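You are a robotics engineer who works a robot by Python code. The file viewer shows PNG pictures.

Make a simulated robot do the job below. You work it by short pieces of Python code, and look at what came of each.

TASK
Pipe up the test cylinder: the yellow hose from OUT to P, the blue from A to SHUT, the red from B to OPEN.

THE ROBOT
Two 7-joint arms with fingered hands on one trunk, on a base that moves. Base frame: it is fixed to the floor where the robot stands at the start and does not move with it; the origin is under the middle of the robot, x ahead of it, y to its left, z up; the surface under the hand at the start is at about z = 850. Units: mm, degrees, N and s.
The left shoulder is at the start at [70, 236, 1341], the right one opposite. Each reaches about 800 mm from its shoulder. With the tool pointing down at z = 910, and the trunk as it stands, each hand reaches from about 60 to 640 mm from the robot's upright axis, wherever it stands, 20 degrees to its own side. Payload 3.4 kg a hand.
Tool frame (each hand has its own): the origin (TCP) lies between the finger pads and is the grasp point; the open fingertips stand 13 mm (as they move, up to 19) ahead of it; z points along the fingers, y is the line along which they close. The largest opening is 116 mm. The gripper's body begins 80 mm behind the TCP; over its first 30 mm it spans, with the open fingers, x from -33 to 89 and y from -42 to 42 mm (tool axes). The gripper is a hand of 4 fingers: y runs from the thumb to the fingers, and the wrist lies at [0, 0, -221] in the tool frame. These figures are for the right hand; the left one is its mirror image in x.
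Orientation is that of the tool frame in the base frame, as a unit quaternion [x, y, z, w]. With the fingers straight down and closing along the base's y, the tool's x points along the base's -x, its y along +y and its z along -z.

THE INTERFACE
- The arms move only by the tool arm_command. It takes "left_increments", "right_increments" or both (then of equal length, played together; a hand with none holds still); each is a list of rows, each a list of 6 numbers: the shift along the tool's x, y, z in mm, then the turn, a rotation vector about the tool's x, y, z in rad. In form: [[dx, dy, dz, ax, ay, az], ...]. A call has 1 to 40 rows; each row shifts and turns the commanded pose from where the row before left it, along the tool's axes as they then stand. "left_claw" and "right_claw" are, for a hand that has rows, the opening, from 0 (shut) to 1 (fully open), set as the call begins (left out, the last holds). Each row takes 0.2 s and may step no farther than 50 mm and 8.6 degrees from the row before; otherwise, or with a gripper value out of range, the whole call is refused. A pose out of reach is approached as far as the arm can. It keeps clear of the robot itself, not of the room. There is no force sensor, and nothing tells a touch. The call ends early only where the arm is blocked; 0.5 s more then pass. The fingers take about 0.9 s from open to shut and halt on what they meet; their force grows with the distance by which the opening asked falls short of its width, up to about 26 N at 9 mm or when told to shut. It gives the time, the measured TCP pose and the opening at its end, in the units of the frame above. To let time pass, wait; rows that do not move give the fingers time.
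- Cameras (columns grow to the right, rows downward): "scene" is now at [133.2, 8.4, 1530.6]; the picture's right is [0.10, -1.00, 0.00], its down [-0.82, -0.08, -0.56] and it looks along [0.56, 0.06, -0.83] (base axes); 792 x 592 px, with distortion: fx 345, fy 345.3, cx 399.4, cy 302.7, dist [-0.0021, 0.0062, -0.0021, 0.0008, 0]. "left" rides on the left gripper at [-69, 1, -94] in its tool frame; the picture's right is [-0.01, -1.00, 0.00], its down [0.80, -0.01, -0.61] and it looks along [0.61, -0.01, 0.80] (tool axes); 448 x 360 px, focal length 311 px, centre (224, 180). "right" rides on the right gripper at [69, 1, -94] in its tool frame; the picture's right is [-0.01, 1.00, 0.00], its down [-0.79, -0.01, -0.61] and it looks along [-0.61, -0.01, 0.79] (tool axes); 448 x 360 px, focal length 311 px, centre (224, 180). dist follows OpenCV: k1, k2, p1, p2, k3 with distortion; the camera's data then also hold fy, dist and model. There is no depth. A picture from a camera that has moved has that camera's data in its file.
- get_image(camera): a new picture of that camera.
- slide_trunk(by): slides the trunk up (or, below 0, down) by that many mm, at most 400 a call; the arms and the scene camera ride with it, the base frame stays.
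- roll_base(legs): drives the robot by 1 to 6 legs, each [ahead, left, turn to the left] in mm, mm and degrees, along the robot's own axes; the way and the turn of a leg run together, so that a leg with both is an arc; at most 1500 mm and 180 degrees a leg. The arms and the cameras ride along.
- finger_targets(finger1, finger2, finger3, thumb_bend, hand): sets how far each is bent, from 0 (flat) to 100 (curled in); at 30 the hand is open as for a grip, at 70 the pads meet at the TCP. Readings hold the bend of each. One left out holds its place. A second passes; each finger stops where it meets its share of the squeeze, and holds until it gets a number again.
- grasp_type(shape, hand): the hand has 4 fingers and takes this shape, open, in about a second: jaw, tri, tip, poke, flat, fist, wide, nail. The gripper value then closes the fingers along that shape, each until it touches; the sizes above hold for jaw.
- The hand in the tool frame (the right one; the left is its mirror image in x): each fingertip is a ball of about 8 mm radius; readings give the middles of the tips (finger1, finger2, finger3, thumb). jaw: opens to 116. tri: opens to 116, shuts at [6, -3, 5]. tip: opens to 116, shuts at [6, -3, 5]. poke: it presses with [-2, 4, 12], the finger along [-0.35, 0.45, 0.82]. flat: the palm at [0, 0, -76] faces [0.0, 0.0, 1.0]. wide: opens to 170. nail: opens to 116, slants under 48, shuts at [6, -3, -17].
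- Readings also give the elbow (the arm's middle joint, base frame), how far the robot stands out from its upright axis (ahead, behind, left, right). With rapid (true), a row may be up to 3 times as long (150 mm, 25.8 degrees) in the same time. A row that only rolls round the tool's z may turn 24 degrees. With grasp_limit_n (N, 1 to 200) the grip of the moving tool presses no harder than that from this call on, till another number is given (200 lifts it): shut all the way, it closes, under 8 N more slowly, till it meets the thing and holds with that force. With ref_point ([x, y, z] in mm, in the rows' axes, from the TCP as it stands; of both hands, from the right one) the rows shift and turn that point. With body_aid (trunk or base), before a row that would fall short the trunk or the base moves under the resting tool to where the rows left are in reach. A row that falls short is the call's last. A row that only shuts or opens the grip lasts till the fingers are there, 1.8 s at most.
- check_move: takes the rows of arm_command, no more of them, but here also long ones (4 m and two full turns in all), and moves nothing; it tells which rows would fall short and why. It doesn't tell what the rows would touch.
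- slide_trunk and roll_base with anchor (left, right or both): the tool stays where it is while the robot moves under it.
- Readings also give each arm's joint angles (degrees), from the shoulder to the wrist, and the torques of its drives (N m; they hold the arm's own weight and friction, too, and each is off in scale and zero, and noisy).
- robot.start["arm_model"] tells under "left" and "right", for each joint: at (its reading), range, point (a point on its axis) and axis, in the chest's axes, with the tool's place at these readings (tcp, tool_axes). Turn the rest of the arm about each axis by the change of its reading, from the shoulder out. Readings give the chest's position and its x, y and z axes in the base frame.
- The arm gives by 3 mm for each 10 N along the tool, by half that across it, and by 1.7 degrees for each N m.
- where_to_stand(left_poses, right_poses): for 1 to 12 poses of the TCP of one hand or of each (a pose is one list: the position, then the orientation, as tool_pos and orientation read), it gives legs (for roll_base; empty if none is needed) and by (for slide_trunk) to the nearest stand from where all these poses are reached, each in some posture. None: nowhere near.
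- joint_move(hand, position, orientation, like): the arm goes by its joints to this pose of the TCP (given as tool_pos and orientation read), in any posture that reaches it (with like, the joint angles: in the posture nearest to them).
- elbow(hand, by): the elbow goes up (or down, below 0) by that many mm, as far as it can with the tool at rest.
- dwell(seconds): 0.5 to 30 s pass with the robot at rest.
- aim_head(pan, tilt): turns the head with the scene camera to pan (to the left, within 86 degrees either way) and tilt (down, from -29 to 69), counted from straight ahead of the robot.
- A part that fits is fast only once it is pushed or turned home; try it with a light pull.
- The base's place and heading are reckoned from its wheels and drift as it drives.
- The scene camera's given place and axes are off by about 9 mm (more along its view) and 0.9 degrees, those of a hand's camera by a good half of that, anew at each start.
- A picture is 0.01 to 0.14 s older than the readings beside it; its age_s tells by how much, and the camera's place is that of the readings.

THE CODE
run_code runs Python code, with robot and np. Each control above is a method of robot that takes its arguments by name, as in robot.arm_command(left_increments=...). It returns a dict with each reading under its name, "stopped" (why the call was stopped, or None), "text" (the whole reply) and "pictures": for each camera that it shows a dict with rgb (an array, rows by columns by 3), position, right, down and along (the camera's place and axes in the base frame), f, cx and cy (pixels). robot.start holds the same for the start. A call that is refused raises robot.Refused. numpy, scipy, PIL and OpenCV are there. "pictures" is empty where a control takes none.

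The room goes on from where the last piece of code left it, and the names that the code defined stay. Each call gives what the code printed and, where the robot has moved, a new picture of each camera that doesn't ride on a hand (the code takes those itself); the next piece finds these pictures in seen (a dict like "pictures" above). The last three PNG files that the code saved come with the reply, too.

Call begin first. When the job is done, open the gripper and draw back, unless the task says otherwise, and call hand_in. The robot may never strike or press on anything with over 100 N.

Request:
begin()

```text
The code runs in /workdir/runs/start0.
clock: 0.0
left_tool_pos: [489.6, 289.4, 989.1]
left_orientation: [0.0, 1.0, 0.0, -0.001]
left_opening: 116.0
left_shape: jaw
left_bend: [30.0, 30.0, 30.0, 30.0]
left_fingertips: [[-19.6, 66.0, 4.9], [18.3, 66.1, 4.5], [18.9, -65.4, 4.3], [-18.9, -65.6, 5.1]]
left_joint angles: [22.9, 12.9, -1.7, 93.1, 13.9, -115.3, 92.6]
left_joint torques: [8.79, 1.94, 1.33, 5.43, -0.13, 0.07, 0.24]
left_elbow: [197.6, 295.6, 1105.9]
right_tool_pos: [561.1, -95.7, 1166.6]
right_orientation: [0.0, 1.0, 0.0, -0.001]
right_opening: 115.9
right_shape: jaw
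right_bend: [30.0, 30.0, 30.0, 30.0]
right_fingertips: [[18.9, 65.8, 5.4], [-19.1, 65.4, 4.8], [-18.8, -64.7, 4.8], [19.5, -65.9, 5.1]]
right_joint angles: [104.3, 19.2, -103.8, 68.5, -74.2, 86.6, 137.2]
right_joint torques: [16.34, 0.03, 7.46, -1.2, 0.01, -0.08, 0.18]
right_elbow: [329.8, -300.3, 1400.0]
trunk travel left (down, up): [-848.0, 92.0]
robot x, y, heading: [0.4, -0.3, 0.1]
stands out: [612.0, 263.0, 366.0, 372.0]
chest position: [3.9, 0.2, 1341.1]
chest axes: [[1.0, 0.0, -0.0032], [0.0, 1.0, -0.0004], [0.0032, 0.0004, 1.0]]
head pan, tilt: [5.7, 55.5]
at 0 s; pictures: scene
```

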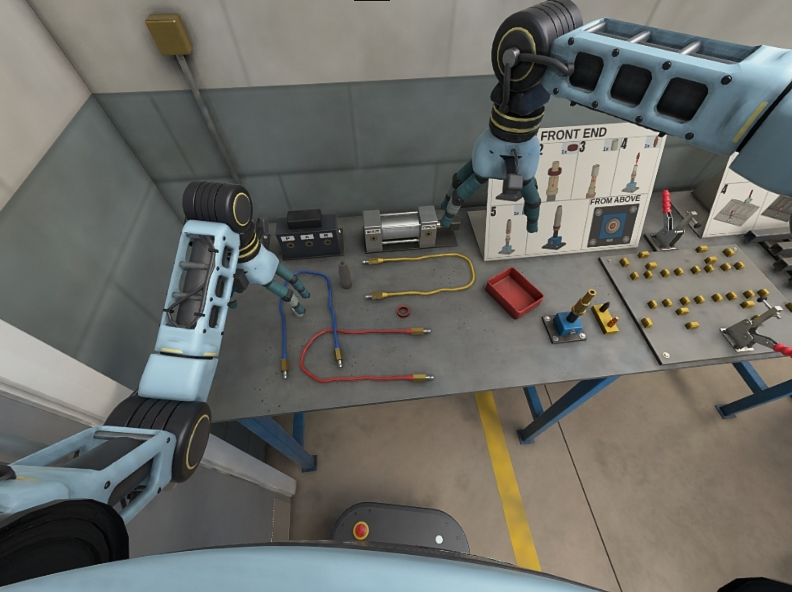

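```python
import cv2, json
from PIL import Image
print(robot.start.keys())
print(robot.start['arm_model'])
def save(p,name,scale=1,crop=None):
    im=p['rgb'] if isinstance(p,dict) else p
    if crop: im=im[crop[1]:crop[3],crop[0]:crop[2]]
    im=cv2.resize(im,None,fx=scale,fy=scale,interpolation=cv2.INTER_CUBIC)
    Image.fromarray(im).save(name)
r=robot.get_image(camera='scene'); S0=r['pictures']['scene']
print({k:v for k,v in S0.items() if k!='rgb'})
save(S0,'a.png',4,(220,180,520,400))
r=robot.get_image(camera='left'); L0=r['pictures']['left'];save(L0,'b.png',2)
r=robot.get_image(camera='right'); R0=r['pictures']['right'];save(R0,'c.png',2)
print(r['text'])
```

```text
dict_keys(['stopped', 'text', 'clock', 'left_tool_pos', 'left_orientation', 'left_opening', 'left_shape', 'left_bend', 'left_fingertips', 'left_joint angles', 'left_joint torques', 'left_elbow', 'right_tool_pos', 'right_orientation', 'right_opening', 'right_shape', 'right_bend', 'right_fingertips', 'right_joint angles', 'right_joint torques', 'right_elbow', 'trunk travel left (down, up)', 'robot x, y, heading', 'stands out', 'chest position', 'chest axes', 'head pan, tilt', 'pictures', 'arm_model'])
{'left': {'at': [22.88, 12.85, -1.75, 93.06, 13.88, -115.34, 92.64], 'range': [[-66.0, 170.0], [-23.0, 147.0], [-147.0, 147.0], [2.0, 144.0], [-164.0, 164.0], [-115.0, 115.0], [-172.0, 172.0]], 'point': [[65.8, 168.7, 0.4], [65.8, 235.6, 0.4], [97.1, 253.9, -73.2], [196.7, 295.7, -233.9], [296.5, 298.0, -217.0], [482.3, 289.3, -127.7], [482.6, 289.4, -182.7]], 'axis': [[0.0, -1.0, -0.0004], [0.9201, -0.0001, 0.3917], [-0.3819, -0.2228, 0.8969], [0.0591, -0.9744, -0.2169], [-0.9006, 0.0417, -0.4326], [-0.046, -0.9989, -0.0006], [-0.005, -0.0004, 1.0]], 'slides': [False, False, False, False, False, False, False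], 'tcp': [483.5, 289.4, -349.1], 'tool_axes': [[-1.0, -0.0001, -0.005], [-0.0001, 1.0, 0.0004], [0.005, 0.0004, -1.0]]}, 'right': {'at': [104.26, 19.17, -103.84, 68.49, -74.23, 86.63, 137.23], 'range': [[-66.0, 170.0], [-23.0, 147.0], [-147.0, 147.0], [2.0, 144.0], [-164.0, 164.0], [-115.0, 115.0], [-172.0, 172.0]], 'point': [[65.8, -169.7, 0.2], [65.8, -236.6, 0.2], [140.8, -263.5, 19.5], [326.5, -300.1, 60.3], [412.9, -247.4, 62.8], [552.8, -96.1, 51.5], [553.1, -96.1, -3.5]], 'axis': [[0.0, -1.0, -0.0004], [0.2494, 0.0004, -0.9684], [0.9147, -0.3284, 0.2355], [-0.1661, 0.2256, 0.9599], [0.6782, 0.7329, -0.0549], [-0.7341, 0.679, -0.0036], [0.0053, 0.0004, -1.0]], 'slides': [False, False, False, False, False, False, False], 'tcp': [554.0, -96.0, -169.9], 'tool_axes': [[-1.0, 0.0, -0.0053], [0.0, 1.0, 0.0004], [0.0053, 0.0004, -1.0]]}}
{'position': array([ 133.2,    8.4, 1530.6]), 'right': array([ 9.880e-02, -9.951e-01,  1.000e-04]), 'down': array([-0.8221, -0.0816, -0.5634]), 'along': array([ 0.5606,  0.0556, -0.8262]), 'f': 345.0, 'cx': 399.4, 'cy': 302.7, 'fy': 345.3, 'dist': array([-0.0021,  0.0062, -0.0021,  0.0008,  0.    ]), 'model': 'radial', 'age_s': 0.091}
taken
at 0 s; pictures: a.png, b.png, c.png
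```

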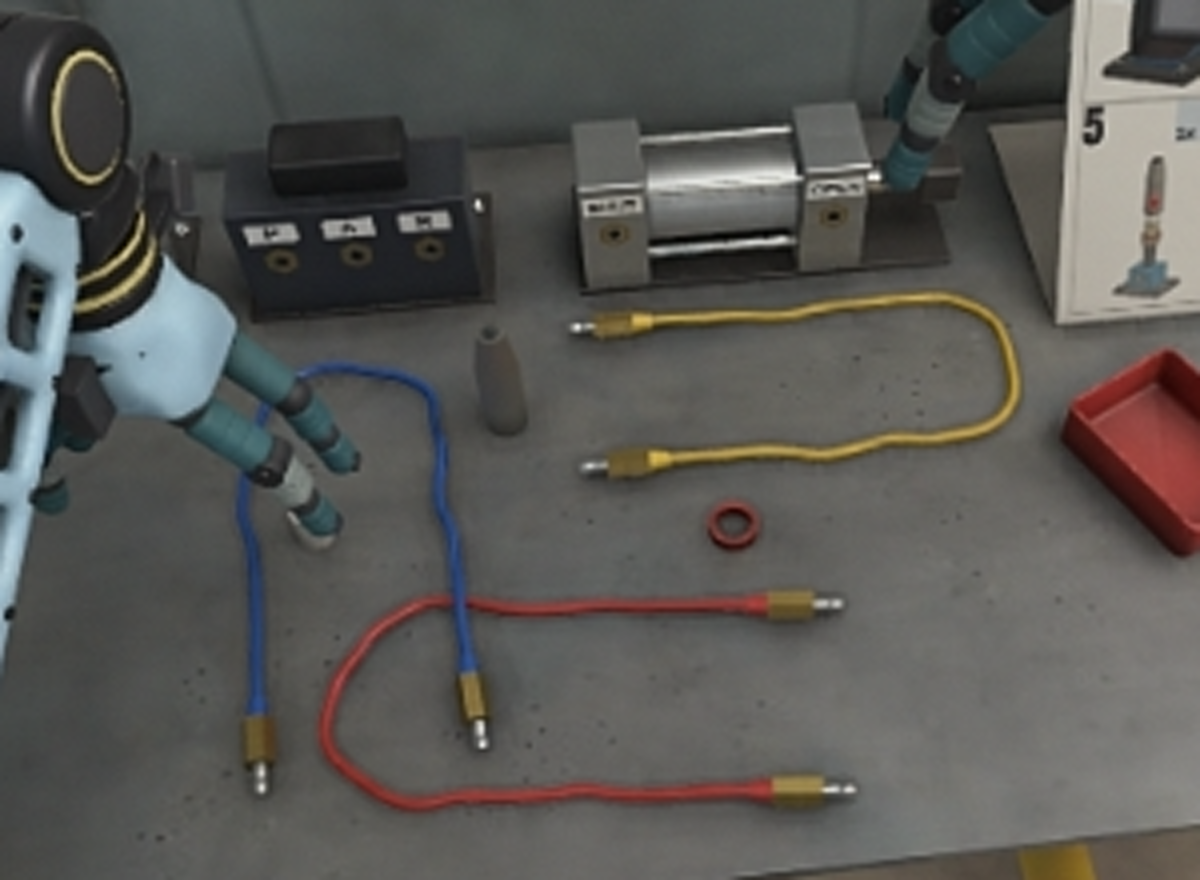

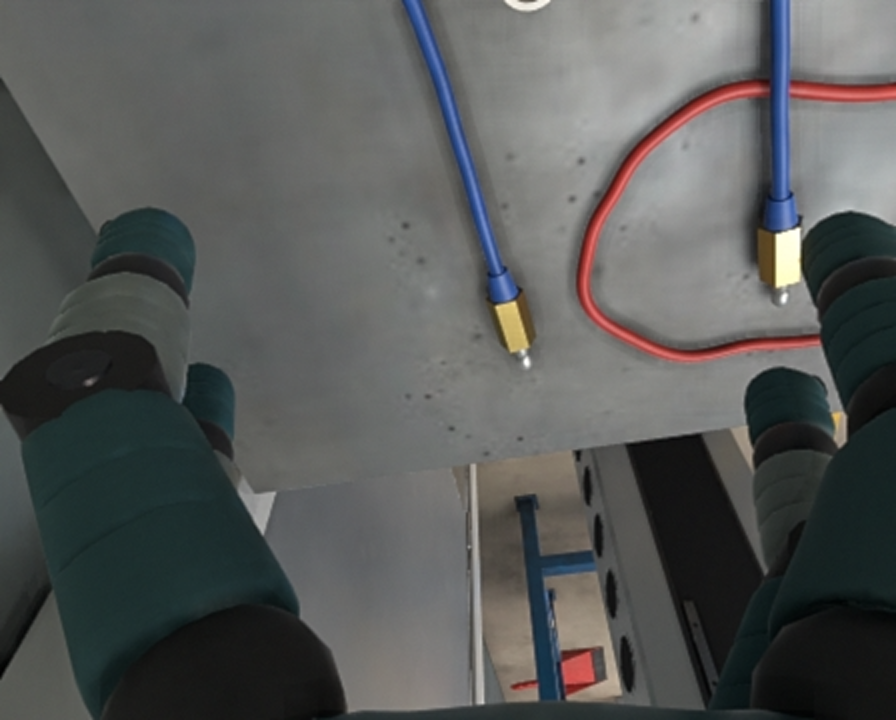

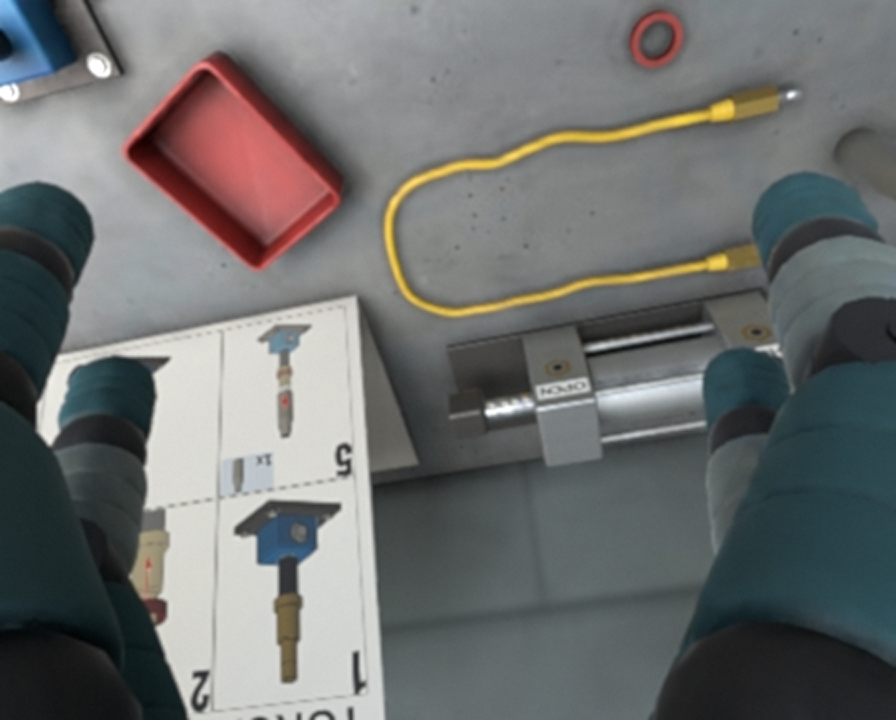

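```python
from scipy.spatial.transform import Rotation as Rot
from scipy.optimize import least_squares
np.set_printoptions(precision=2,suppress=True,linewidth=160)
ST=dict(robot.start)
def upd(r):
    for k,v in r.items():
        if k not in('pictures',): ST[k]=v
    return r
def pose(h):
    return np.array(ST[h+'_tool_pos'],float), Rot.from_quat(ST[h+'_orientation']).as_matrix()
def mkrows(p0,R0,p1,R1,step=25,astep=6):
    d=np.linalg.norm(p1-p0); rv=Rot.from_matrix(R0.T@R1).as_rotvec(); a=np.degrees(np.linalg.norm(rv))
    n=int(max(1,np.ceil(d/step),np.ceil(a/astep)))
    rows=[];R=R0
    for i in range(n):
        rows.append(list(R.T@((p1-p0)/n))+list(rv/n))
        R=R@Rot.from_rotvec(rv/n).as_matrix()
    return [[float(x) for x in r] for r in rows]
def ray(p,uv):
    uv=np.array(uv,float)
    K=np.array([[p['f'],0,p['cx']],[0,p.get('fy',p['f']),p['cy']],[0,0,1]])
    if 'dist' in p:
        x,y=cv2.undistortPoints(uv.reshape(1,1,2),K,np.array(p['dist']))[0,0]
    else: x,y=(uv[0]-p['cx'])/p['f'],(uv[1]-p['cy'])/p['f']
    d=x*np.array(p['right'])+y*np.array(p['down'])+np.array(p['along'])
    return np.array(p['position'],float),d/np.linalg.norm(d)
def onz(p,uv,z):
    o,d=ray(p,uv); return o+d*(z-o[2])/d[2]
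def proj(p,X):
    X=np.array(X,float)-np.array(p['position']); c=np.array([X@p['right'],X@p['down'],X@p['along']])
    K=np.array([[p['f'],0,p['cx']],[0,p.get('fy',p['f']),p['cy']],[0,0,1]])
    return cv2.projectPoints(c.reshape(1,3),np.zeros(3),np.zeros(3),K,np.array(p.get('dist',np.zeros(5)),float))[0][0,0]
def tri(*obs):
    A=np.zeros((3,3));b=np.zeros(3)
    for p,uv in obs:
        o,d=ray(p,uv);M=np.eye(3)-np.outer(d,d);A+=M;b+=M@o
    X=np.linalg.solve(A,b)
    return X,[np.round(proj(p,X)-uv,1) for p,uv in obs]
def c4(u,v): return (220+(u+.5)/4-.5,180+(v+.5)/4-.5)
for n,uv in dict(blueL=(260,740),blueR=(473,695),redfar=(790,604),rednear=(797,790),yelfar=(615,324),yelnear=(630,462),cone=(508,420),ring=(733,525),white=(315,535),valveL=(252,318),valveR=(495,300),cylL=(582,292),cylR=(948,262),edge1=(740,878),edge2=(1199,835)).items():
    print(n,onz(S0,c4(*uv),856))
print(tri((S0,c4(260,740)),(L0,(256,160))))
print(tri((S0,c4(473,695)),(L0,(390,128))))
print(tri((S0,c4(630,462)),(R0,(377,51))))
print(tri((S0,c4(833,215)),(R0,(279,184))))
print(tri((S0,c4(614,234)),(R0,(378,166))))
print({k:v for k,v in L0.items() if k!='rgb'})
p,R=pose('left')
print(robot.check_move(left_increments=mkrows(p,R,p+[-60,60,150],R))['text'])
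```

```text
blueL [409.4  279.36 856.  ]
blueR [446.44 172.61 856.  ]
redfar [519.46   6.75 856.  ]
rednear [409.89  -4.55 856.  ]
yelfar [714.88 133.59 856.  ]
yelnear [607.53 109.23 856.  ]
cone [631.45 188.   856.  ]
ring [568.82  43.47 856.  ]
white [537.8  284.02 856.  ]
valveL [696.51 368.23 856.  ]
valveR [727.57 214.56 856.  ]
cylL [740.15 159.04 856.  ]
cylR [790.71 -79.74 856.  ]
edge1 [360.91  20.57 856.  ]
edge2 [ 405.85 -208.6   856.  ]
(array([408.45, 269.08, 864.64]), [array([ 3.5, -0.8]), array([-7.6,  3.8])])
(array([443.31, 166.33, 869.13]), [array([ 1.7, -1.1]), array([-5.6,  2.8])])
(array([607.78, 105.42, 847.83]), [array([1.7, 2. ]), array([3.8, 3.4])])
(array([809.03,  -4.44, 866.85]), [array([1.2, 1.9]), array([2.3, 2.9])])
(array([766.2 , 138.25, 878.49]), [array([0.7, 1.8]), array([1.7, 2.8])])
{'position': array([ 558.2,  291.3, 1082.9]), 'right': array([ 0.01, -1.  ,  0.  ]), 'down': array([-0.79, -0.01,  0.61]), 'along': array([-0.61, -0.01, -0.79]), 'f': 311.2, 'cx': 224.0, 'cy': 180.0, 'age_s': 0.086}
every row is in reach
left fingertips at the last pose, as now bent (base frame): [[447.0, 416.0, 1134.0], [409.0, 416.0, 1134.0], [409.0, 284.0, 1134.0], [447.0, 284.0, 1134.0]]
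at 0 s; pictures: scene
```

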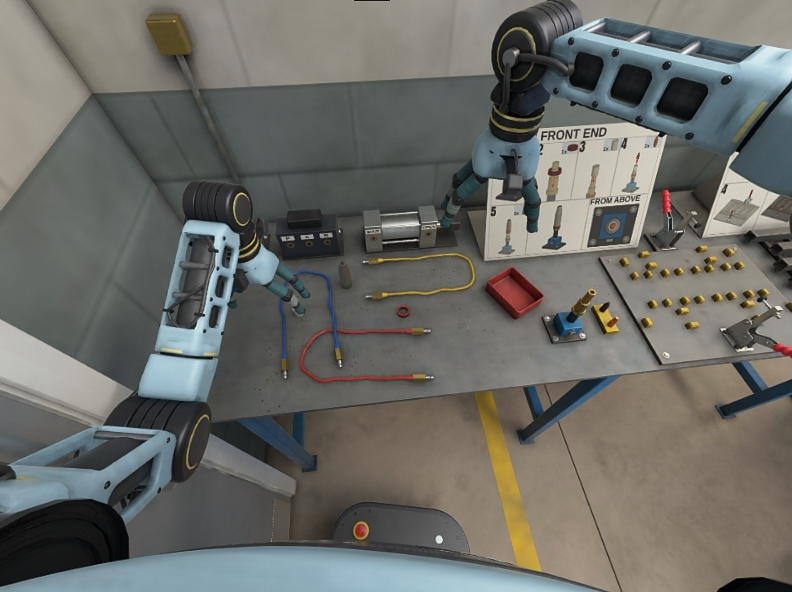

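```python
def move(h,p1=None,R1=None,step=25,astep=6,claw=None,show=True,**kw):
    p0,R0=pose(h)
    p1=p0 if p1 is None else np.array(p1,float); R1=R0 if R1 is None else R1
    p0,R0=CMD.get(h,(p0,R0))
    rows=mkrows(p0,R0,p1,R1,step,astep)
    for i in range(0,len(rows),40):
        a={h+'_increments':rows[i:i+40]}
        if claw is not None and i==0:a[h+'_claw']=claw
        r=upd(robot.arm_command(**a,**kw))
        if r['stopped']: print('STOPPED',r['stopped']);break
    p,R=pose(h)
    e=np.degrees(Rot.from_matrix(R1@R.T).as_rotvec())
    if show: print(h,'at',p,'err',p-p1,'rot err',e,'open',ST[h+'_opening'])
    return r
CMD={}
p,R=pose('left')
r=move('left',p+[-40,0,170])
print(r['text'])
upd(robot.aim_head(pan=30,tilt=50))
S1=robot.get_image(camera='scene')['pictures']['scene']
```

```text
STOPPED stopped in row 2 (left hand): the arm was blocked; the commanded pose is now the measured one
left at [490.8 285.1 994.5] err [  41.2   -4.3 -164.6] rot err [0.   0.46 0.  ] open 116.0
clock: 0.8
left_tool_pos: [490.8, 285.1, 994.5]
left_orientation: [0.0, 1.0, 0.0, 0.003]
left_opening: 116.0
left_shape: jaw
left_bend: [30.0, 30.0, 30.0, 30.0]
left_fingertips: [[-19.6, 66.0, 4.9], [18.3, 66.1, 4.5], [18.9, -65.4, 4.3], [-18.9, -65.6, 5.1]]
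left_joint angles: [23.3, 15.7, -4.6, 93.8, 18.1, -115.1, 96.0]
left_joint torques: [9.41, 3.06, 1.51, 5.52, -0.16, 0.07, 0.2]
left_elbow: [201.2, 306.1, 1110.3]
right_tool_pos: [560.5, -96.6, 1165.8]
right_orientation: [0.0, 1.0, 0.001, -0.001]
right_opening: 115.9
right_shape: jaw
right_bend: [30.0, 30.0, 30.0, 30.0]
right_fingertips: [[18.9, 65.8, 5.4], [-19.1, 65.4, 4.8], [-18.8, -64.7, 4.8], [19.5, -65.9, 5.1]]
right_joint angles: [104.3, 19.1, -103.8, 68.5, -74.2, 86.7, 137.3]
right_joint torques: [15.96, -0.17, 6.72, -1.48, -0.02, 0.01, 0.08]
right_elbow: [331.5, -297.7, 1400.4]
left joints allow a turn about the tool's z of: [290.0, -70.0]
trunk travel left (down, up): [-848.0, 92.0]
robot x, y, heading: [0.4, -0.3, 0.1]
stands out: [611.0, 263.0, 364.0, 374.0]
chest position: [3.8, -1.4, 1340.7]
chest axes: [[1.0, 0.0001, -0.0031], [-0.0001, 1.0, 0.0016], [0.0031, -0.0016, 1.0]]
head pan, tilt: [5.7, 55.5]
stopped in row 2 (left hand): the arm was blocked; the commanded pose is now the measured one
at 2 s; pictures: scene
```

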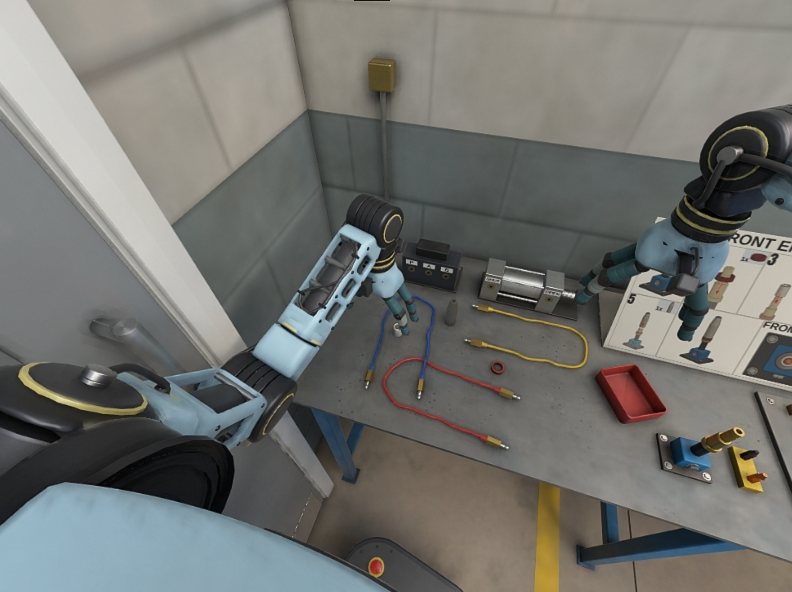

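```python
print('table corner L0',onz(L0,(127,246),850), onz(L0,(0,38),850),onz(L0,(47,117),850),onz(L0,(400,210),850))
print('door frame foot',onz(S1,(333,490),0),onz(S1,(326,498),0),onz(S0,(296,481),0),onz(S0,(295,495),0))
print('corner of paint',onz(S1,(308,110),1200),onz(S1,(173,225),1200))
print('wall corner at table',onz(S1,(334,240),850))
save(S1,'a.png',3,(130,250,450,560))
print(ST['left_elbow'],ST['stands out'])
```

```text
table corner L0 [285.1  397.93 850.  ] [503.24 447.21 850.  ] [443.17 434.65 850.  ] [342.84 110.01 850.  ]
door frame foot [257.98 427.59   0.  ] [221.28 434.38   0.  ] [276.42 436.24   0.  ] [228.19 427.11   0.  ]
corner of paint [ 780.02  669.   1200.  ] [ 331.88  570.9  1200.  ]
wall corner at table [740.88 627.27 850.  ]
[201.2, 306.1, 1110.3] [611.0, 263.0, 364.0, 374.0]
at 2 s; pictures: a.png
```

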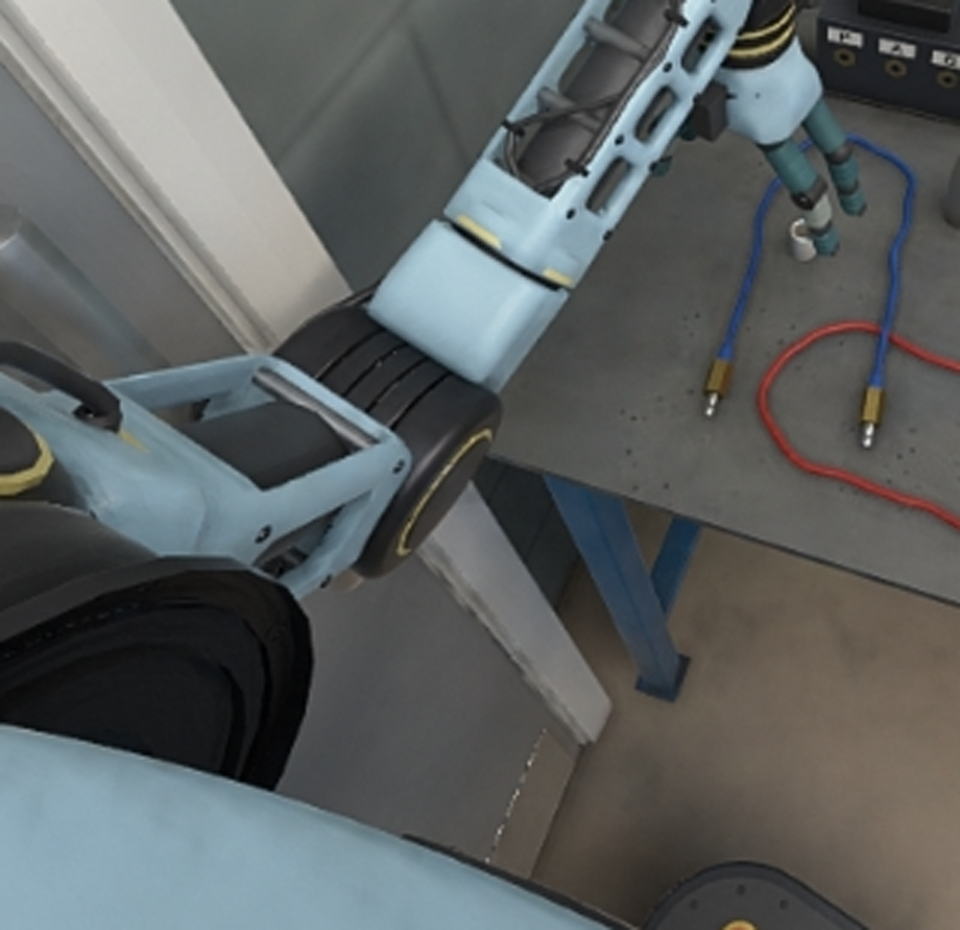

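```python
upd(robot.aim_head(pan=-70,tilt=55))
Sa=robot.get_image(camera='scene')['pictures']['scene'];save(Sa,'a.png')
upd(robot.aim_head(pan=80,tilt=45))
Sb=robot.get_image(camera='scene')['pictures']['scene'];save(Sb,'b.png')
upd(robot.aim_head(pan=5,tilt=55))
```

```text
at 9 s; pictures: scene, a.png, b.png
```

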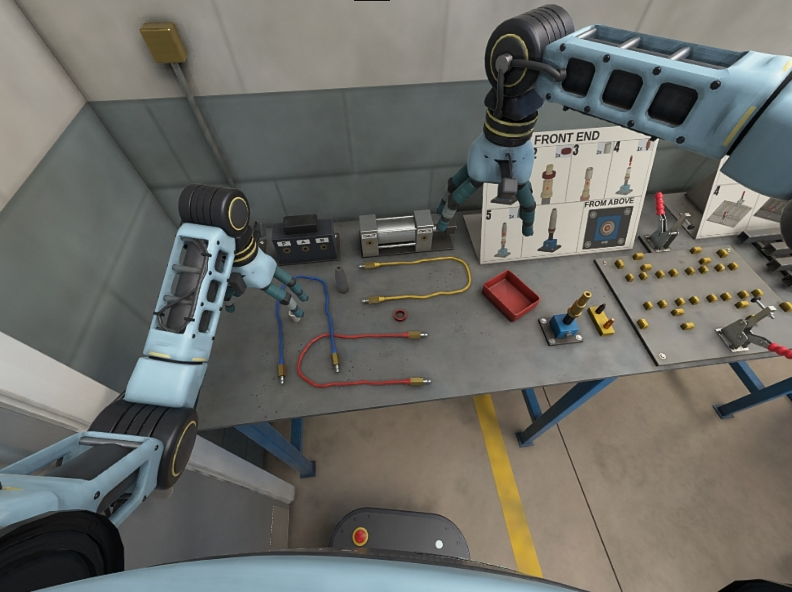

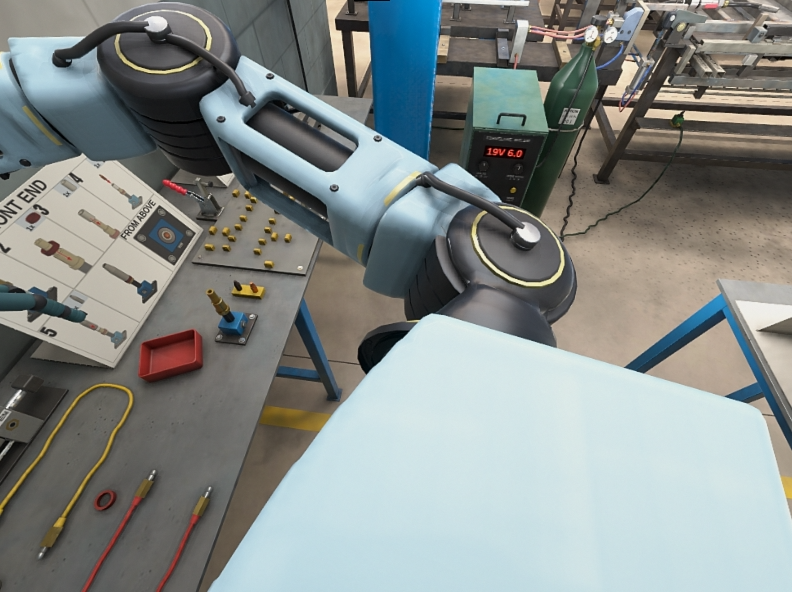

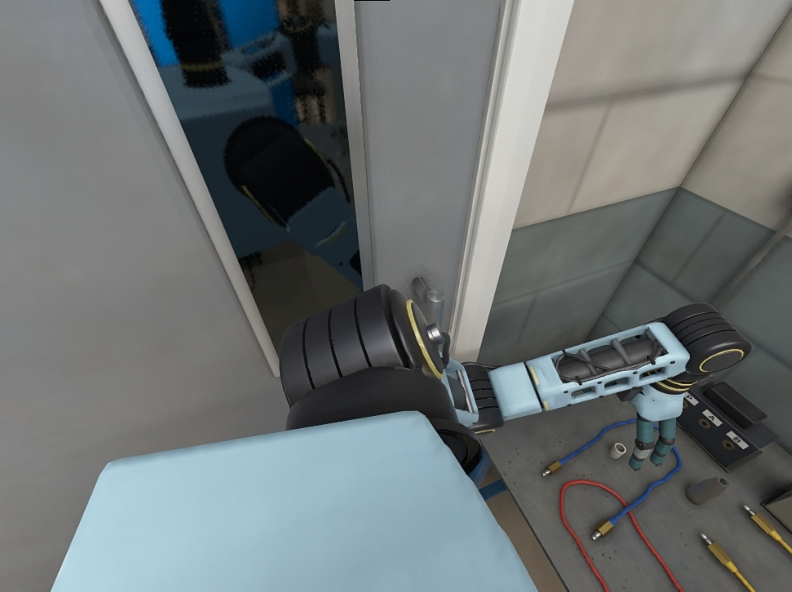

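```python
print('other table corner',onz(Sa,(720,283),850),onz(Sa,(790,450),850))
r=upd(robot.roll_base(legs=[[20,-220,0]]))
print(r['text'])
upd(robot.aim_head(pan=30,tilt=50))
```

```text
other table corner [-490.73 -852.51  850.  ] [-547.61 -456.93  850.  ]
clock: 11.5
left_tool_pos: [510.1, 70.9, 993.0]
left_orientation: [-0.003, 1.0, -0.002, 0.002]
left_opening: 116.0
left_shape: jaw
left_bend: [30.0, 30.0, 30.0, 30.0]
left_fingertips: [[-19.6, 66.0, 4.9], [18.3, 66.1, 4.5], [18.9, -65.4, 4.3], [-18.9, -65.6, 5.1]]
left_joint angles: [23.3, 15.7, -4.5, 93.7, 18.2, -115.1, 96.0]
left_joint torques: [9.25, 2.18, 1.61, 5.43, -0.17, 0.12, 0.14]
left_elbow: [220.3, 89.7, 1108.9]
right_tool_pos: [582.7, -310.4, 1168.8]
right_orientation: [-0.003, 1.0, -0.001, -0.001]
right_opening: 115.9
right_shape: jaw
right_bend: [30.0, 30.0, 30.0, 30.0]
right_fingertips: [[18.9, 65.8, 5.4], [-19.1, 65.4, 4.8], [-18.8, -64.7, 4.8], [19.5, -65.9, 5.1]]
right_joint angles: [104.3, 19.1, -103.8, 68.6, -74.2, 86.7, 137.4]
right_joint torques: [16.52, -0.83, 6.57, -1.47, 0.01, 0.03, 0.18]
right_elbow: [353.2, -518.4, 1402.0]
trunk travel left (down, up): [-848.0, 92.0]
robot x, y, heading: [23.5, -218.9, 0.2]
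stands out: [611.0, 263.0, 367.0, 371.0]
chest position: [25.9, -219.2, 1340.9]
chest axes: [[1.0, 0.0057, -0.0031], [-0.0057, 1.0, -0.001], [0.0031, 0.001, 1.0]]
head pan, tilt: [5.0, 54.9]
at 13 s; pictures: scene
```

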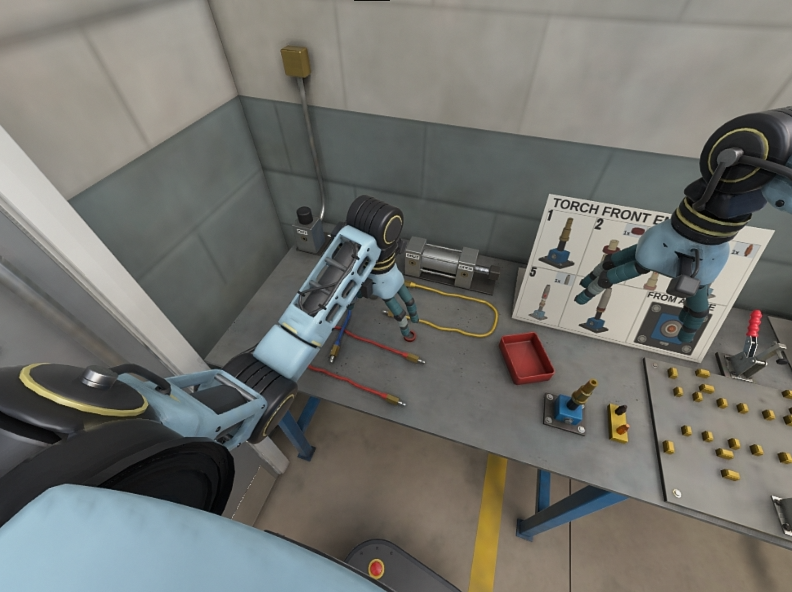

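```python
S2=seen['scene']
AM=robot.start['arm_model']
def chest():
    return np.array(ST['chest position'],float),np.array(ST['chest axes'],float).T
def fk(h,q,ch=None):
    m=AM[h];R=np.eye(3);t=np.zeros(3);pts=[]
    for i in range(7):
        a=np.array(m['axis'][i]);a=a/np.linalg.norm(a);p=np.array(m['point'][i])
        pts.append(R@p+t)
        Ri=Rot.from_rotvec(a*np.radians(q[i]-m['at'][i])).as_matrix()
        t=t+R@(p-Ri@p);R=R@Ri
    cp,cR=ch or chest()
    return cp+cR@(R@np.array(m['tcp'])+t), cR@R@np.array(m['tool_axes']).T, np.array([cp+cR@p for p in pts])
for h in('left','right'):
    p,R,pts=fk(h,ST[h+'_joint angles']);print(p,pose(h)[0],np.degrees(Rot.from_matrix(R@pose(h)[1].T).as_rotvec()),pts[3],ST[h+'_elbow'])
    print(np.linalg.norm(pts[3]-pts[1]),np.linalg.norm(pts[5]-pts[3]))
def ik(h,p,R,q0,ch=None,elb=None,w=0.02):
    rg=np.array(AM[h]['range'])
    def f(q):
        pp,RR,pts=fk(h,q,ch)
        e=[pp-p,200*Rot.from_matrix(RR@R.T).as_rotvec(),w*(q-q0)]
        if elb is not None:e.append(0.02*(pts[3]-elb))
        return np.concatenate(e)
    q0=np.clip(np.array(q0,float),rg[:,0]+.01,rg[:,1]-.01)
    s=least_squares(f,q0,bounds=(rg[:,0],rg[:,1]))
    return s.x,np.linalg.norm(s.fun[:6]),fk(h,s.x,ch)[2][3]
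TH=np.radians(11.5)
U=np.array([np.cos(TH),np.sin(TH),0]);V=np.array([-np.sin(TH),np.cos(TH),0]);Z=np.array([0,0,1.])
TB=np.array([U,V,Z]).T
def W(u,v,z): return TB@np.array([u,v,z],float)
def T(p): return TB.T@np.array(p,float)
def ori(h,yaw=0,tilt=0,roll=0):
    # camera looks toward direction yaw (table frame), fingers lean that way by tilt
    R=np.array([[-1,0,0],[0,1,0],[0,0,-1.]]) if h=='right' else np.array([[1,0,0],[0,-1,0],[0,0,-1.]])
    return TB@Rot.from_euler('z',yaw,degrees=True).as_matrix()@Rot.from_euler('x',roll,degrees=True).as_matrix()@Rot.from_euler('y',-tilt,degrees=True).as_matrix()@R
print(ori('left',0,30))
save(S2,'a.png',6,(260,185,400,285))
print(T(onz(S2,(301,240),900)),T(onz(S2,(206,358),850)),T(onz(S2,(289,248),850)))
print(T(tri((S2,(239,96)),(S1,(308,110)),(S0,(92,94)))[0]),T(tri((S2,(69,203)),(S1,(173,225)),(Sb,(511,229)))[0]))
```

```text
[507.32  69.21 995.31] [510.2  70.4 993.1] [ 0.01 -0.18 -0.01] [ 220.61   89.08 1110.48] [220.3, 89.7, 1108.9]
275.03668599891154 304.7787942432654
[ 579.11 -311.53 1170.2 ] [ 583.2 -311.  1168.8] [-0.03 -0.19 -0.01] [ 354.3  -517.42 1401.1 ] [353.2, -518.4, 1402.0]
274.9761922581384 304.80935804247804
[[ 0.85  0.2   0.49]
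 [ 0.17 -0.98  0.1 ]
 [ 0.5   0.   -0.87]]
[746.38 312.5  900.  ] [355.6  352.84 850.  ] [751.69 368.58 850.  ]
[ 893.94  497.87 1202.24] [ 382.82  408.52 1256.24]
at 13 s; pictures: a.png
```

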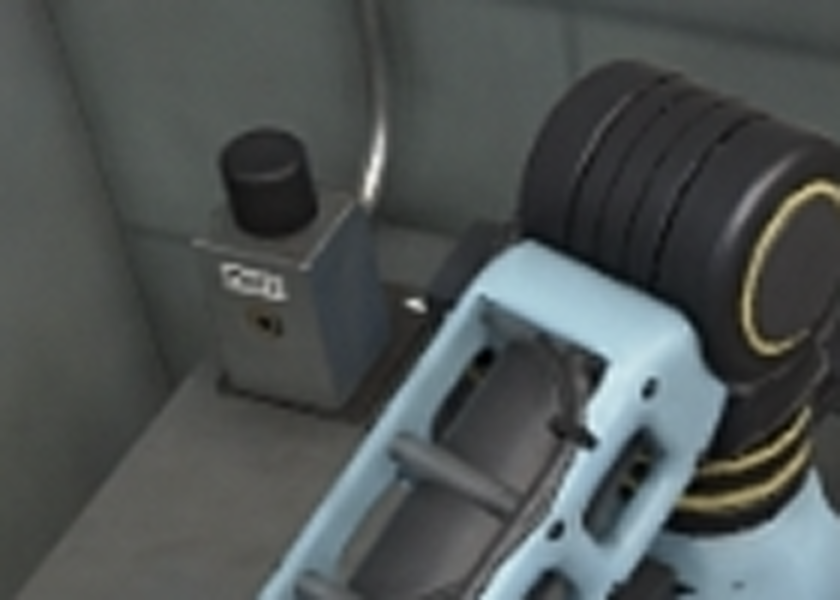

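```python
def info(h): print(h,'q',ST[h+'_joint angles'],'elbow(uvz)',T(ST[h+'_elbow']),'tcp(uvz)',T(ST[h+'_tool_pos']))
p,R=pose('left')
Rt=Rot.from_euler('y',-30,degrees=True).as_matrix()@R
move('left',p+[40,0,50],Rt,step=15,astep=4);info('left')
p,R=pose('left')
R2=R@Rot.from_euler('z',95,degrees=True).as_matrix()
move('left',p+[0,0,20],R2,astep=8);info('left')
move('left',W(580,-30,1060),ori('left',0,30),astep=8);info('left')
def pic(c,name=None,scale=2):
    p=robot.get_image(camera=c)['pictures'][c]
    if c!='scene': p['tool']=pose(c)
    p['base']=list(ST['robot x, y, heading'])
    if name: save(p,name,scale)
    return p
L1=pic('left','a.png')
```

```text
left at [ 549.6   69.9 1044.2] err [-0.6 -0.5  1.1] rot err [0.02 0.15 0.05] open 116.0
left q [11.1, 15.6, 0.7, 113.8, 15.4, -93.7, 95.7] elbow(uvz) [ 182.96   54.11 1089.3 ] tcp(uvz) [ 552.5   -41.08 1044.2 ]
left at [ 547.2   69.3 1064. ] err [-2.4 -0.6 -0.2] rot err [0.15 0.13 0.07] open 116.0
left q [17.5, 44.3, -17.0, 115.7, 36.3, -85.4, 24.4] elbow(uvz) [ 211.82  164.88 1158.7 ] tcp(uvz) [ 550.03  -41.19 1064.  ]
left at [ 574.5   86.  1058.3] err [ 0.16 -0.24 -1.7 ] rot err [-0.41 -0.35 -0.14] open 116.0
left q [34.9, 52.7, -38.2, 107.9, 39.4, -81.6, -41.6] elbow(uvz) [ 250.95  177.12 1203.7 ] tcp(uvz) [ 580.11  -30.26 1058.3 ]
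at 21 s; pictures: scene, a.png
```

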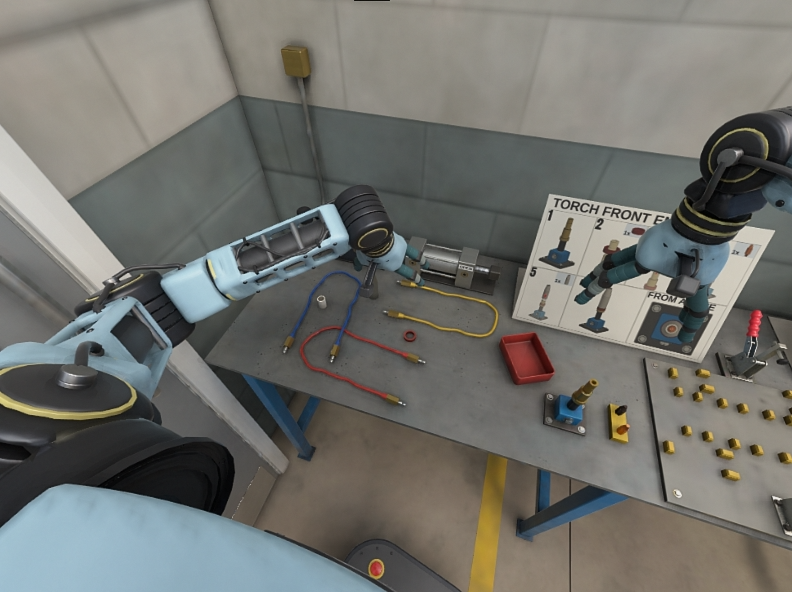

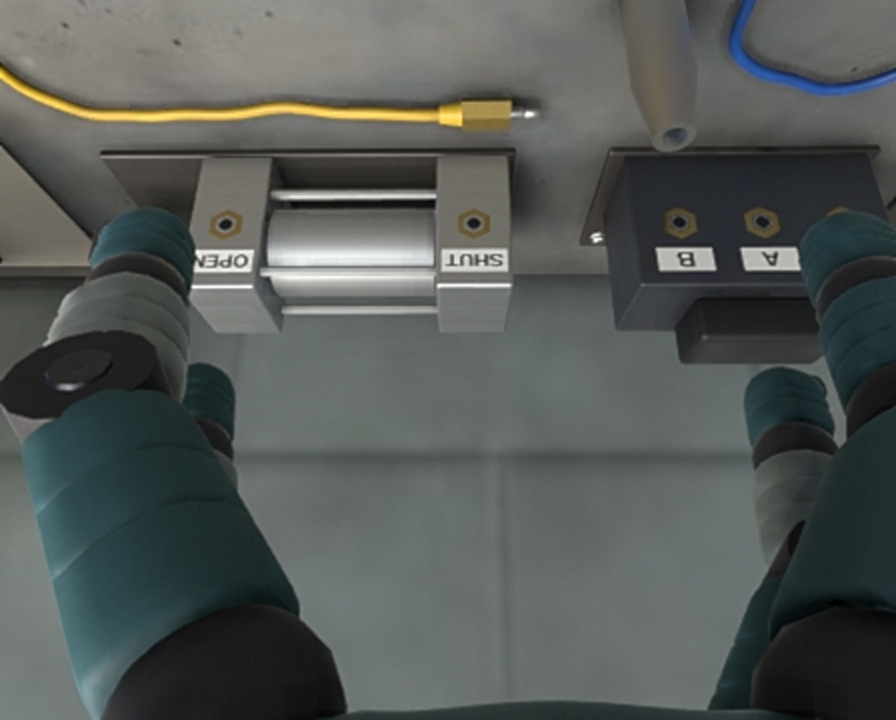

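```python
ims=[]
Z6=[[0,0,0,0,0,0]]
for sh in('tri','tip','nail'):
    upd(robot.grasp_type(shape=sh,hand='left'))
    print(sh,ST['left_opening'],ST['left_fingertips'],ST['left_bend'])
    row=[]
    for c in(0.35,0.12):
        upd(robot.arm_command(left_increments=Z6,left_claw=c))
        print('  ',c,ST['left_opening'],ST['left_fingertips'],ST['left_bend'])
        row.append(pic('left')['rgb'])
    ims.append(np.vstack(row))
save(np.hstack(ims),'a.png',1)
```

```text
tri 116.0 [[-19.6, 66.0, 4.9], [18.3, 66.1, 4.5], [18.9, -65.4, 4.3], [-18.9, -65.6, 5.1]] [30.0, 30.0, 30.0, 30.0]
   0.35 40.8 [[-18.3, 28.1, 5.1], [19.6, 28.6, 5.1], [19.1, -27.8, 4.3], [-19.2, -28.3, 4.0]] [56.0, 56.0, 56.0, 56.0]
   0.12 12.5 [[-19.0, 9.7, 3.5], [18.3, 10.1, 2.7], [19.4, -11.3, 2.9], [-19.2, -12.9, 3.6]] [69.0, 69.0, 69.0, 65.0]
tip 114.6 [[-18.3, 63.7, 5.7], [19.1, 65.1, 4.5], [19.1, -64.5, 5.1], [-19.1, -64.7, 5.9]] [31.0, 31.0, 31.0, 31.0]
   0.35 41.1 [[-18.9, 27.8, 3.9], [18.5, 28.1, 4.1], [19.3, -27.9, 4.3], [-19.4, -28.2, 4.4]] [57.0, 56.0, 56.0, 56.0]
   0.12 13.7 [[-19.4, 8.1, 2.2], [19.0, 7.7, 1.8], [18.4, -8.8, 2.7], [-19.1, -10.3, 3.2]] [71.0, 71.0, 70.0, 66.0]
nail 113.9 [[-19.1, 63.3, 5.2], [19.6, 63.8, 4.5], [18.8, -64.1, 5.3], [-19.4, -64.9, 4.5]] [31.0, 31.0, 31.0, 31.0]
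   0.35 39.3 [[-18.8, 24.5, -15.6], [19.4, 26.0, -15.8], [19.2, -26.2, -15.5], [-18.5, -25.7, -16.7]] [61.0, 61.0, 61.0, 48.0]
   0.12 12.6 [[-18.7, 13.6, -19.0], [18.8, 13.1, -18.7], [19.2, -13.0, -19.3], [-19.0, -13.0, -17.6]] [73.0, 72.0, 72.0, 48.0]
at 33 s; pictures: scene, a.png
```

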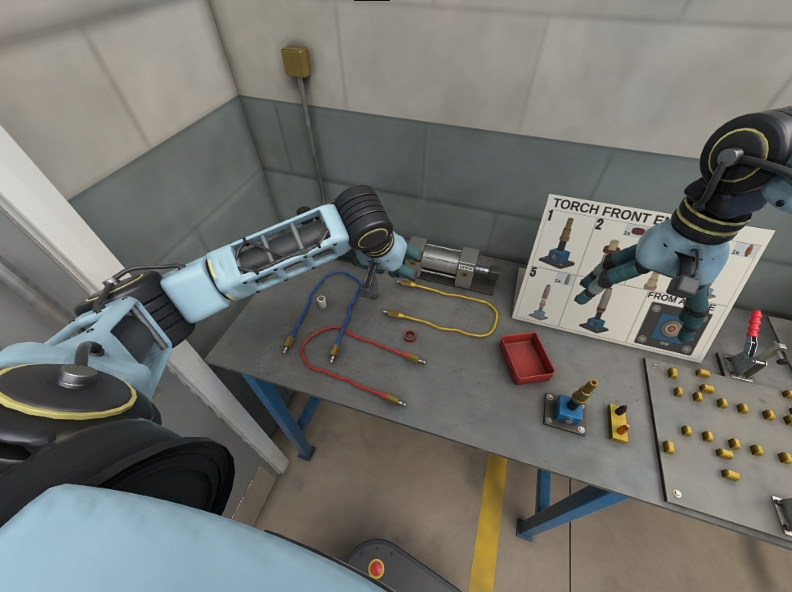

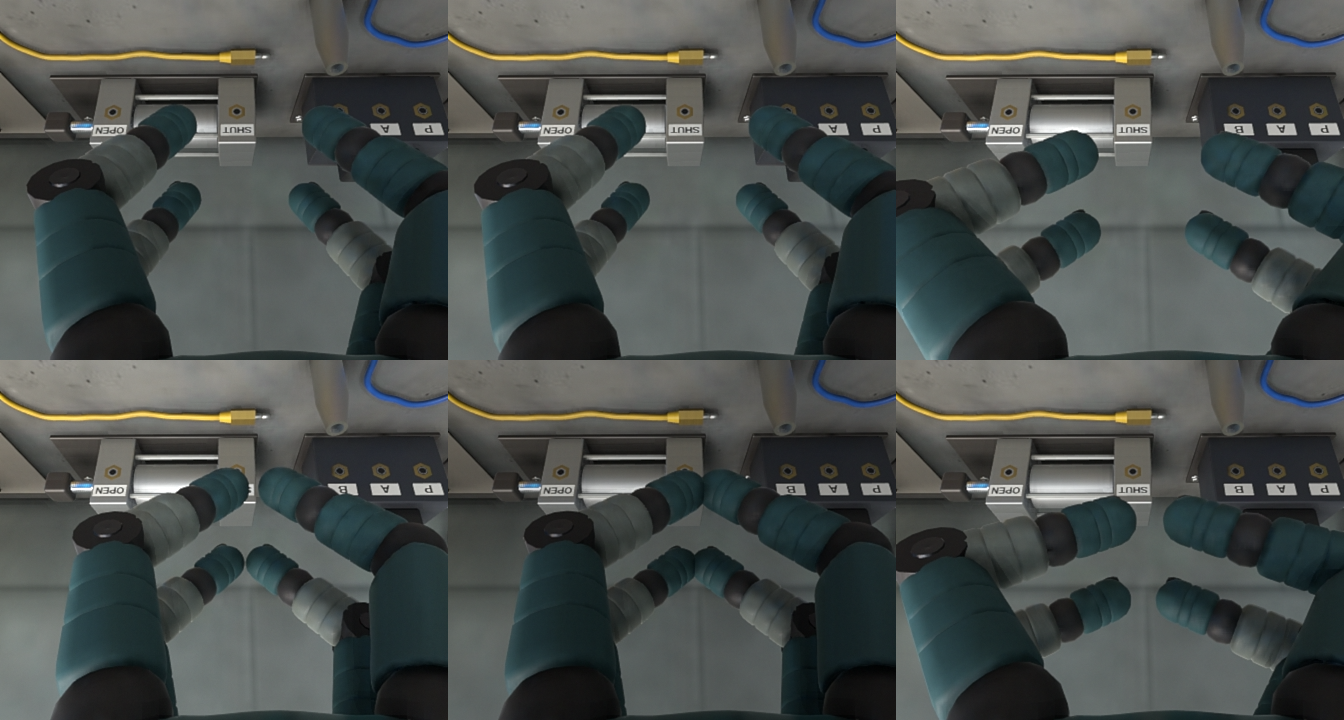

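```python
upd(robot.grasp_type(shape='jaw',hand='left'))
p,R=pose('right')
move('right',p+[-190,-130,-30]);info('right')
p,R=pose('left')
move('left',W(470,-30,1080),ori('left',-11.5,10));info('left')
x,y,hd=ST['robot x, y, heading'];print(T([x,y,0]))
tgt=W(130,-215,0);d=Rot.from_euler('z',-hd,degrees=True).apply(tgt-[x,y,0]);print(d)
```

```text
right at [ 388.8 -440.6 1137.4] err [-4.4 -0.1 -1.5] rot err [-0.11 -0.    0.  ] open 115.9
right q [110.6, 67.1, -108.0, 130.4, -83.3, 85.8, 151.8] elbow(uvz) [  76.85 -723.75 1376.5 ] tcp(uvz) [ 293.15 -509.27 1137.4 ]
left at [ 467.8   67.2 1080.3] err [1.25 2.89 0.3 ] rot err [-0.14  0.33  0.33] open 115.6
left q [33.7, 60.9, -33.6, 119.5, 63.3, -96.8, -48.6] elbow(uvz) [ 232.31  208.88 1234.  ] tcp(uvz) [ 471.81  -27.41 1080.3 ]
[ -20.61 -219.19    0.  ]
[146.87  33.62   0.  ]
at 39 s; pictures: scene
```

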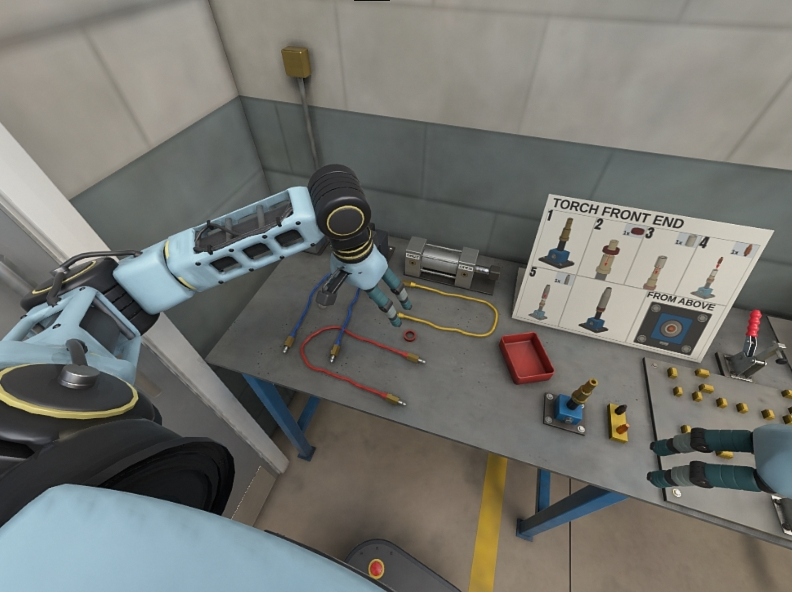

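```python
save(Sb,'a.png',4,(390,230,550,380));save(S1,'b.png',4,(60,280,260,400))
print(T(tri((S1,(128,326)),(Sb,(435,295)))[0]),tri((S1,(128,326)),(Sb,(435,295)))[1])
for P,uvs in((S1,[(333,490),(326,498)]),(S0,[(296,481),(295,495)]),(S2,[(288,460),(284,473),(250,530)])):
    print([T(onz(P,uv,0)) for uv in uvs])
# vertical frame edges: azimuth intersection
def vline(obs):
    A=np.zeros((2,2));b=np.zeros(2)
    for p,uv in obs:
        o,d=ray(p,uv);d=d[:2]/np.linalg.norm(d[:2]);M=np.eye(2)-np.outer(d,d);A+=M;b+=M@o[:2]
    return T(list(np.linalg.solve(A,b))+[0])
print('frame outer',vline([(S2,(0,130)),(S2,(70,205)),(S1,(173,225)),(Sb,(511,229))]))
print('room corner',vline([(S2,(239,96)),(S1,(308,110)),(S0,(92,94)),(Sb,(682,187))]))
```

```text
[ 242.24  346.97 1249.07] [array([0.3, 1.1]), array([ 0.4, -0.9])]
[array([338.05, 367.57,   0.  ]), array([303.44, 381.54,   0.  ])]
[array([357.85, 372.37,   0.  ]), array([308.76, 373.05,   0.  ])]
[array([358.35, 381.65,   0.  ]), array([308.44, 370.96,   0.  ]), array([ 93.81, 387.65,   0.  ])]
frame outer [350.79 362.02   0.  ]
room corner [887.28 492.75   0.  ]
at 39 s; pictures: a.png, b.png
```

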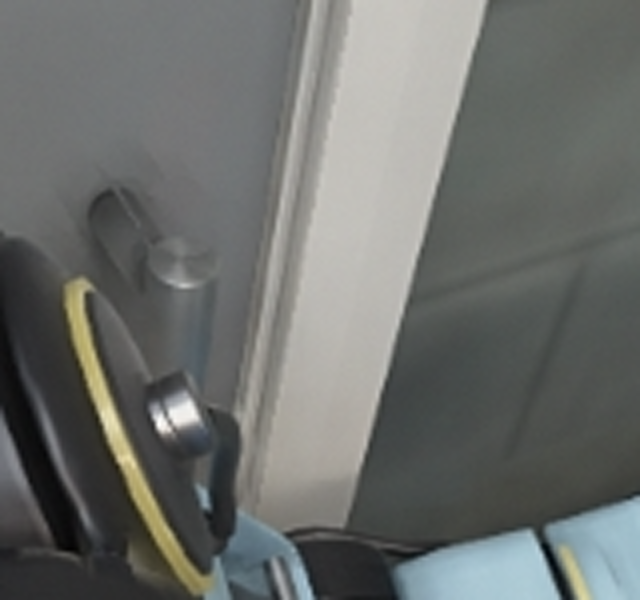

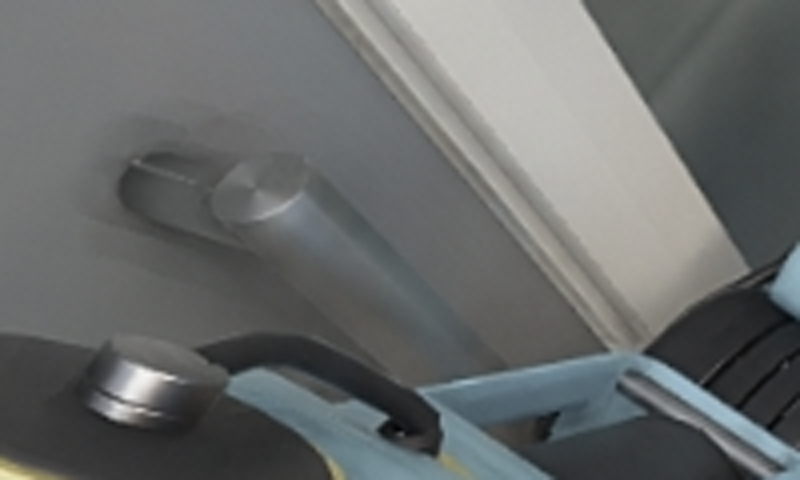

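```python
r=upd(robot.roll_base(legs=[[147,33,0]]));print(r['stopped'],ST['robot x, y, heading']);info('left')
upd(robot.slide_trunk(by=-40));info('left')
VW=[]
def view(u,v,z,yaw,tilt,name=None,roll=0):
    move('left',W(u,v,z),ori('left',yaw,tilt,roll),show=False,astep=7);info('left')
    p=pic('left',name);VW.append(p);return p
view(640,80,1020,0,15,'a.png')
view(650,170,1010,0,15,'b.png')
view(660,240,1000,10,15,'c.png')
```

```text
None [170.7, -184.6, 0.7]
left q [33.9, 60.8, -33.7, 119.5, 63.4, -97.0, -48.5] elbow(uvz) [ 389.88  211.42 1232.9 ] tcp(uvz) [ 621.91  -21.93 1080.5 ]
left q [33.7, 60.8, -33.5, 119.4, 63.3, -97.0, -48.6] elbow(uvz) [ 388.45  211.91 1193.8 ] tcp(uvz) [ 620.91  -22.85 1041.5 ]
left q [17.9, 80.6, -25.7, 116.5, 68.4, -75.9, -47.4] elbow(uvz) [ 336.39  258.01 1255.5 ] tcp(uvz) [ 641.72   79.46 1020.7 ]
left q [11.3, 95.4, -28.9, 106.3, 82.6, -58.2, -61.1] elbow(uvz) [ 320.03  268.38 1321.1 ] tcp(uvz) [ 650.4   171.27 1009.8 ]
left q [10.8, 95.4, -30.8, 94.7, 87.2, -56.6, -64.1] elbow(uvz) [ 318.4   266.88 1317.1 ] tcp(uvz) [658.58 241.04 998.2 ]
at 46 s; pictures: scene, a.png, b.png, c.png
```

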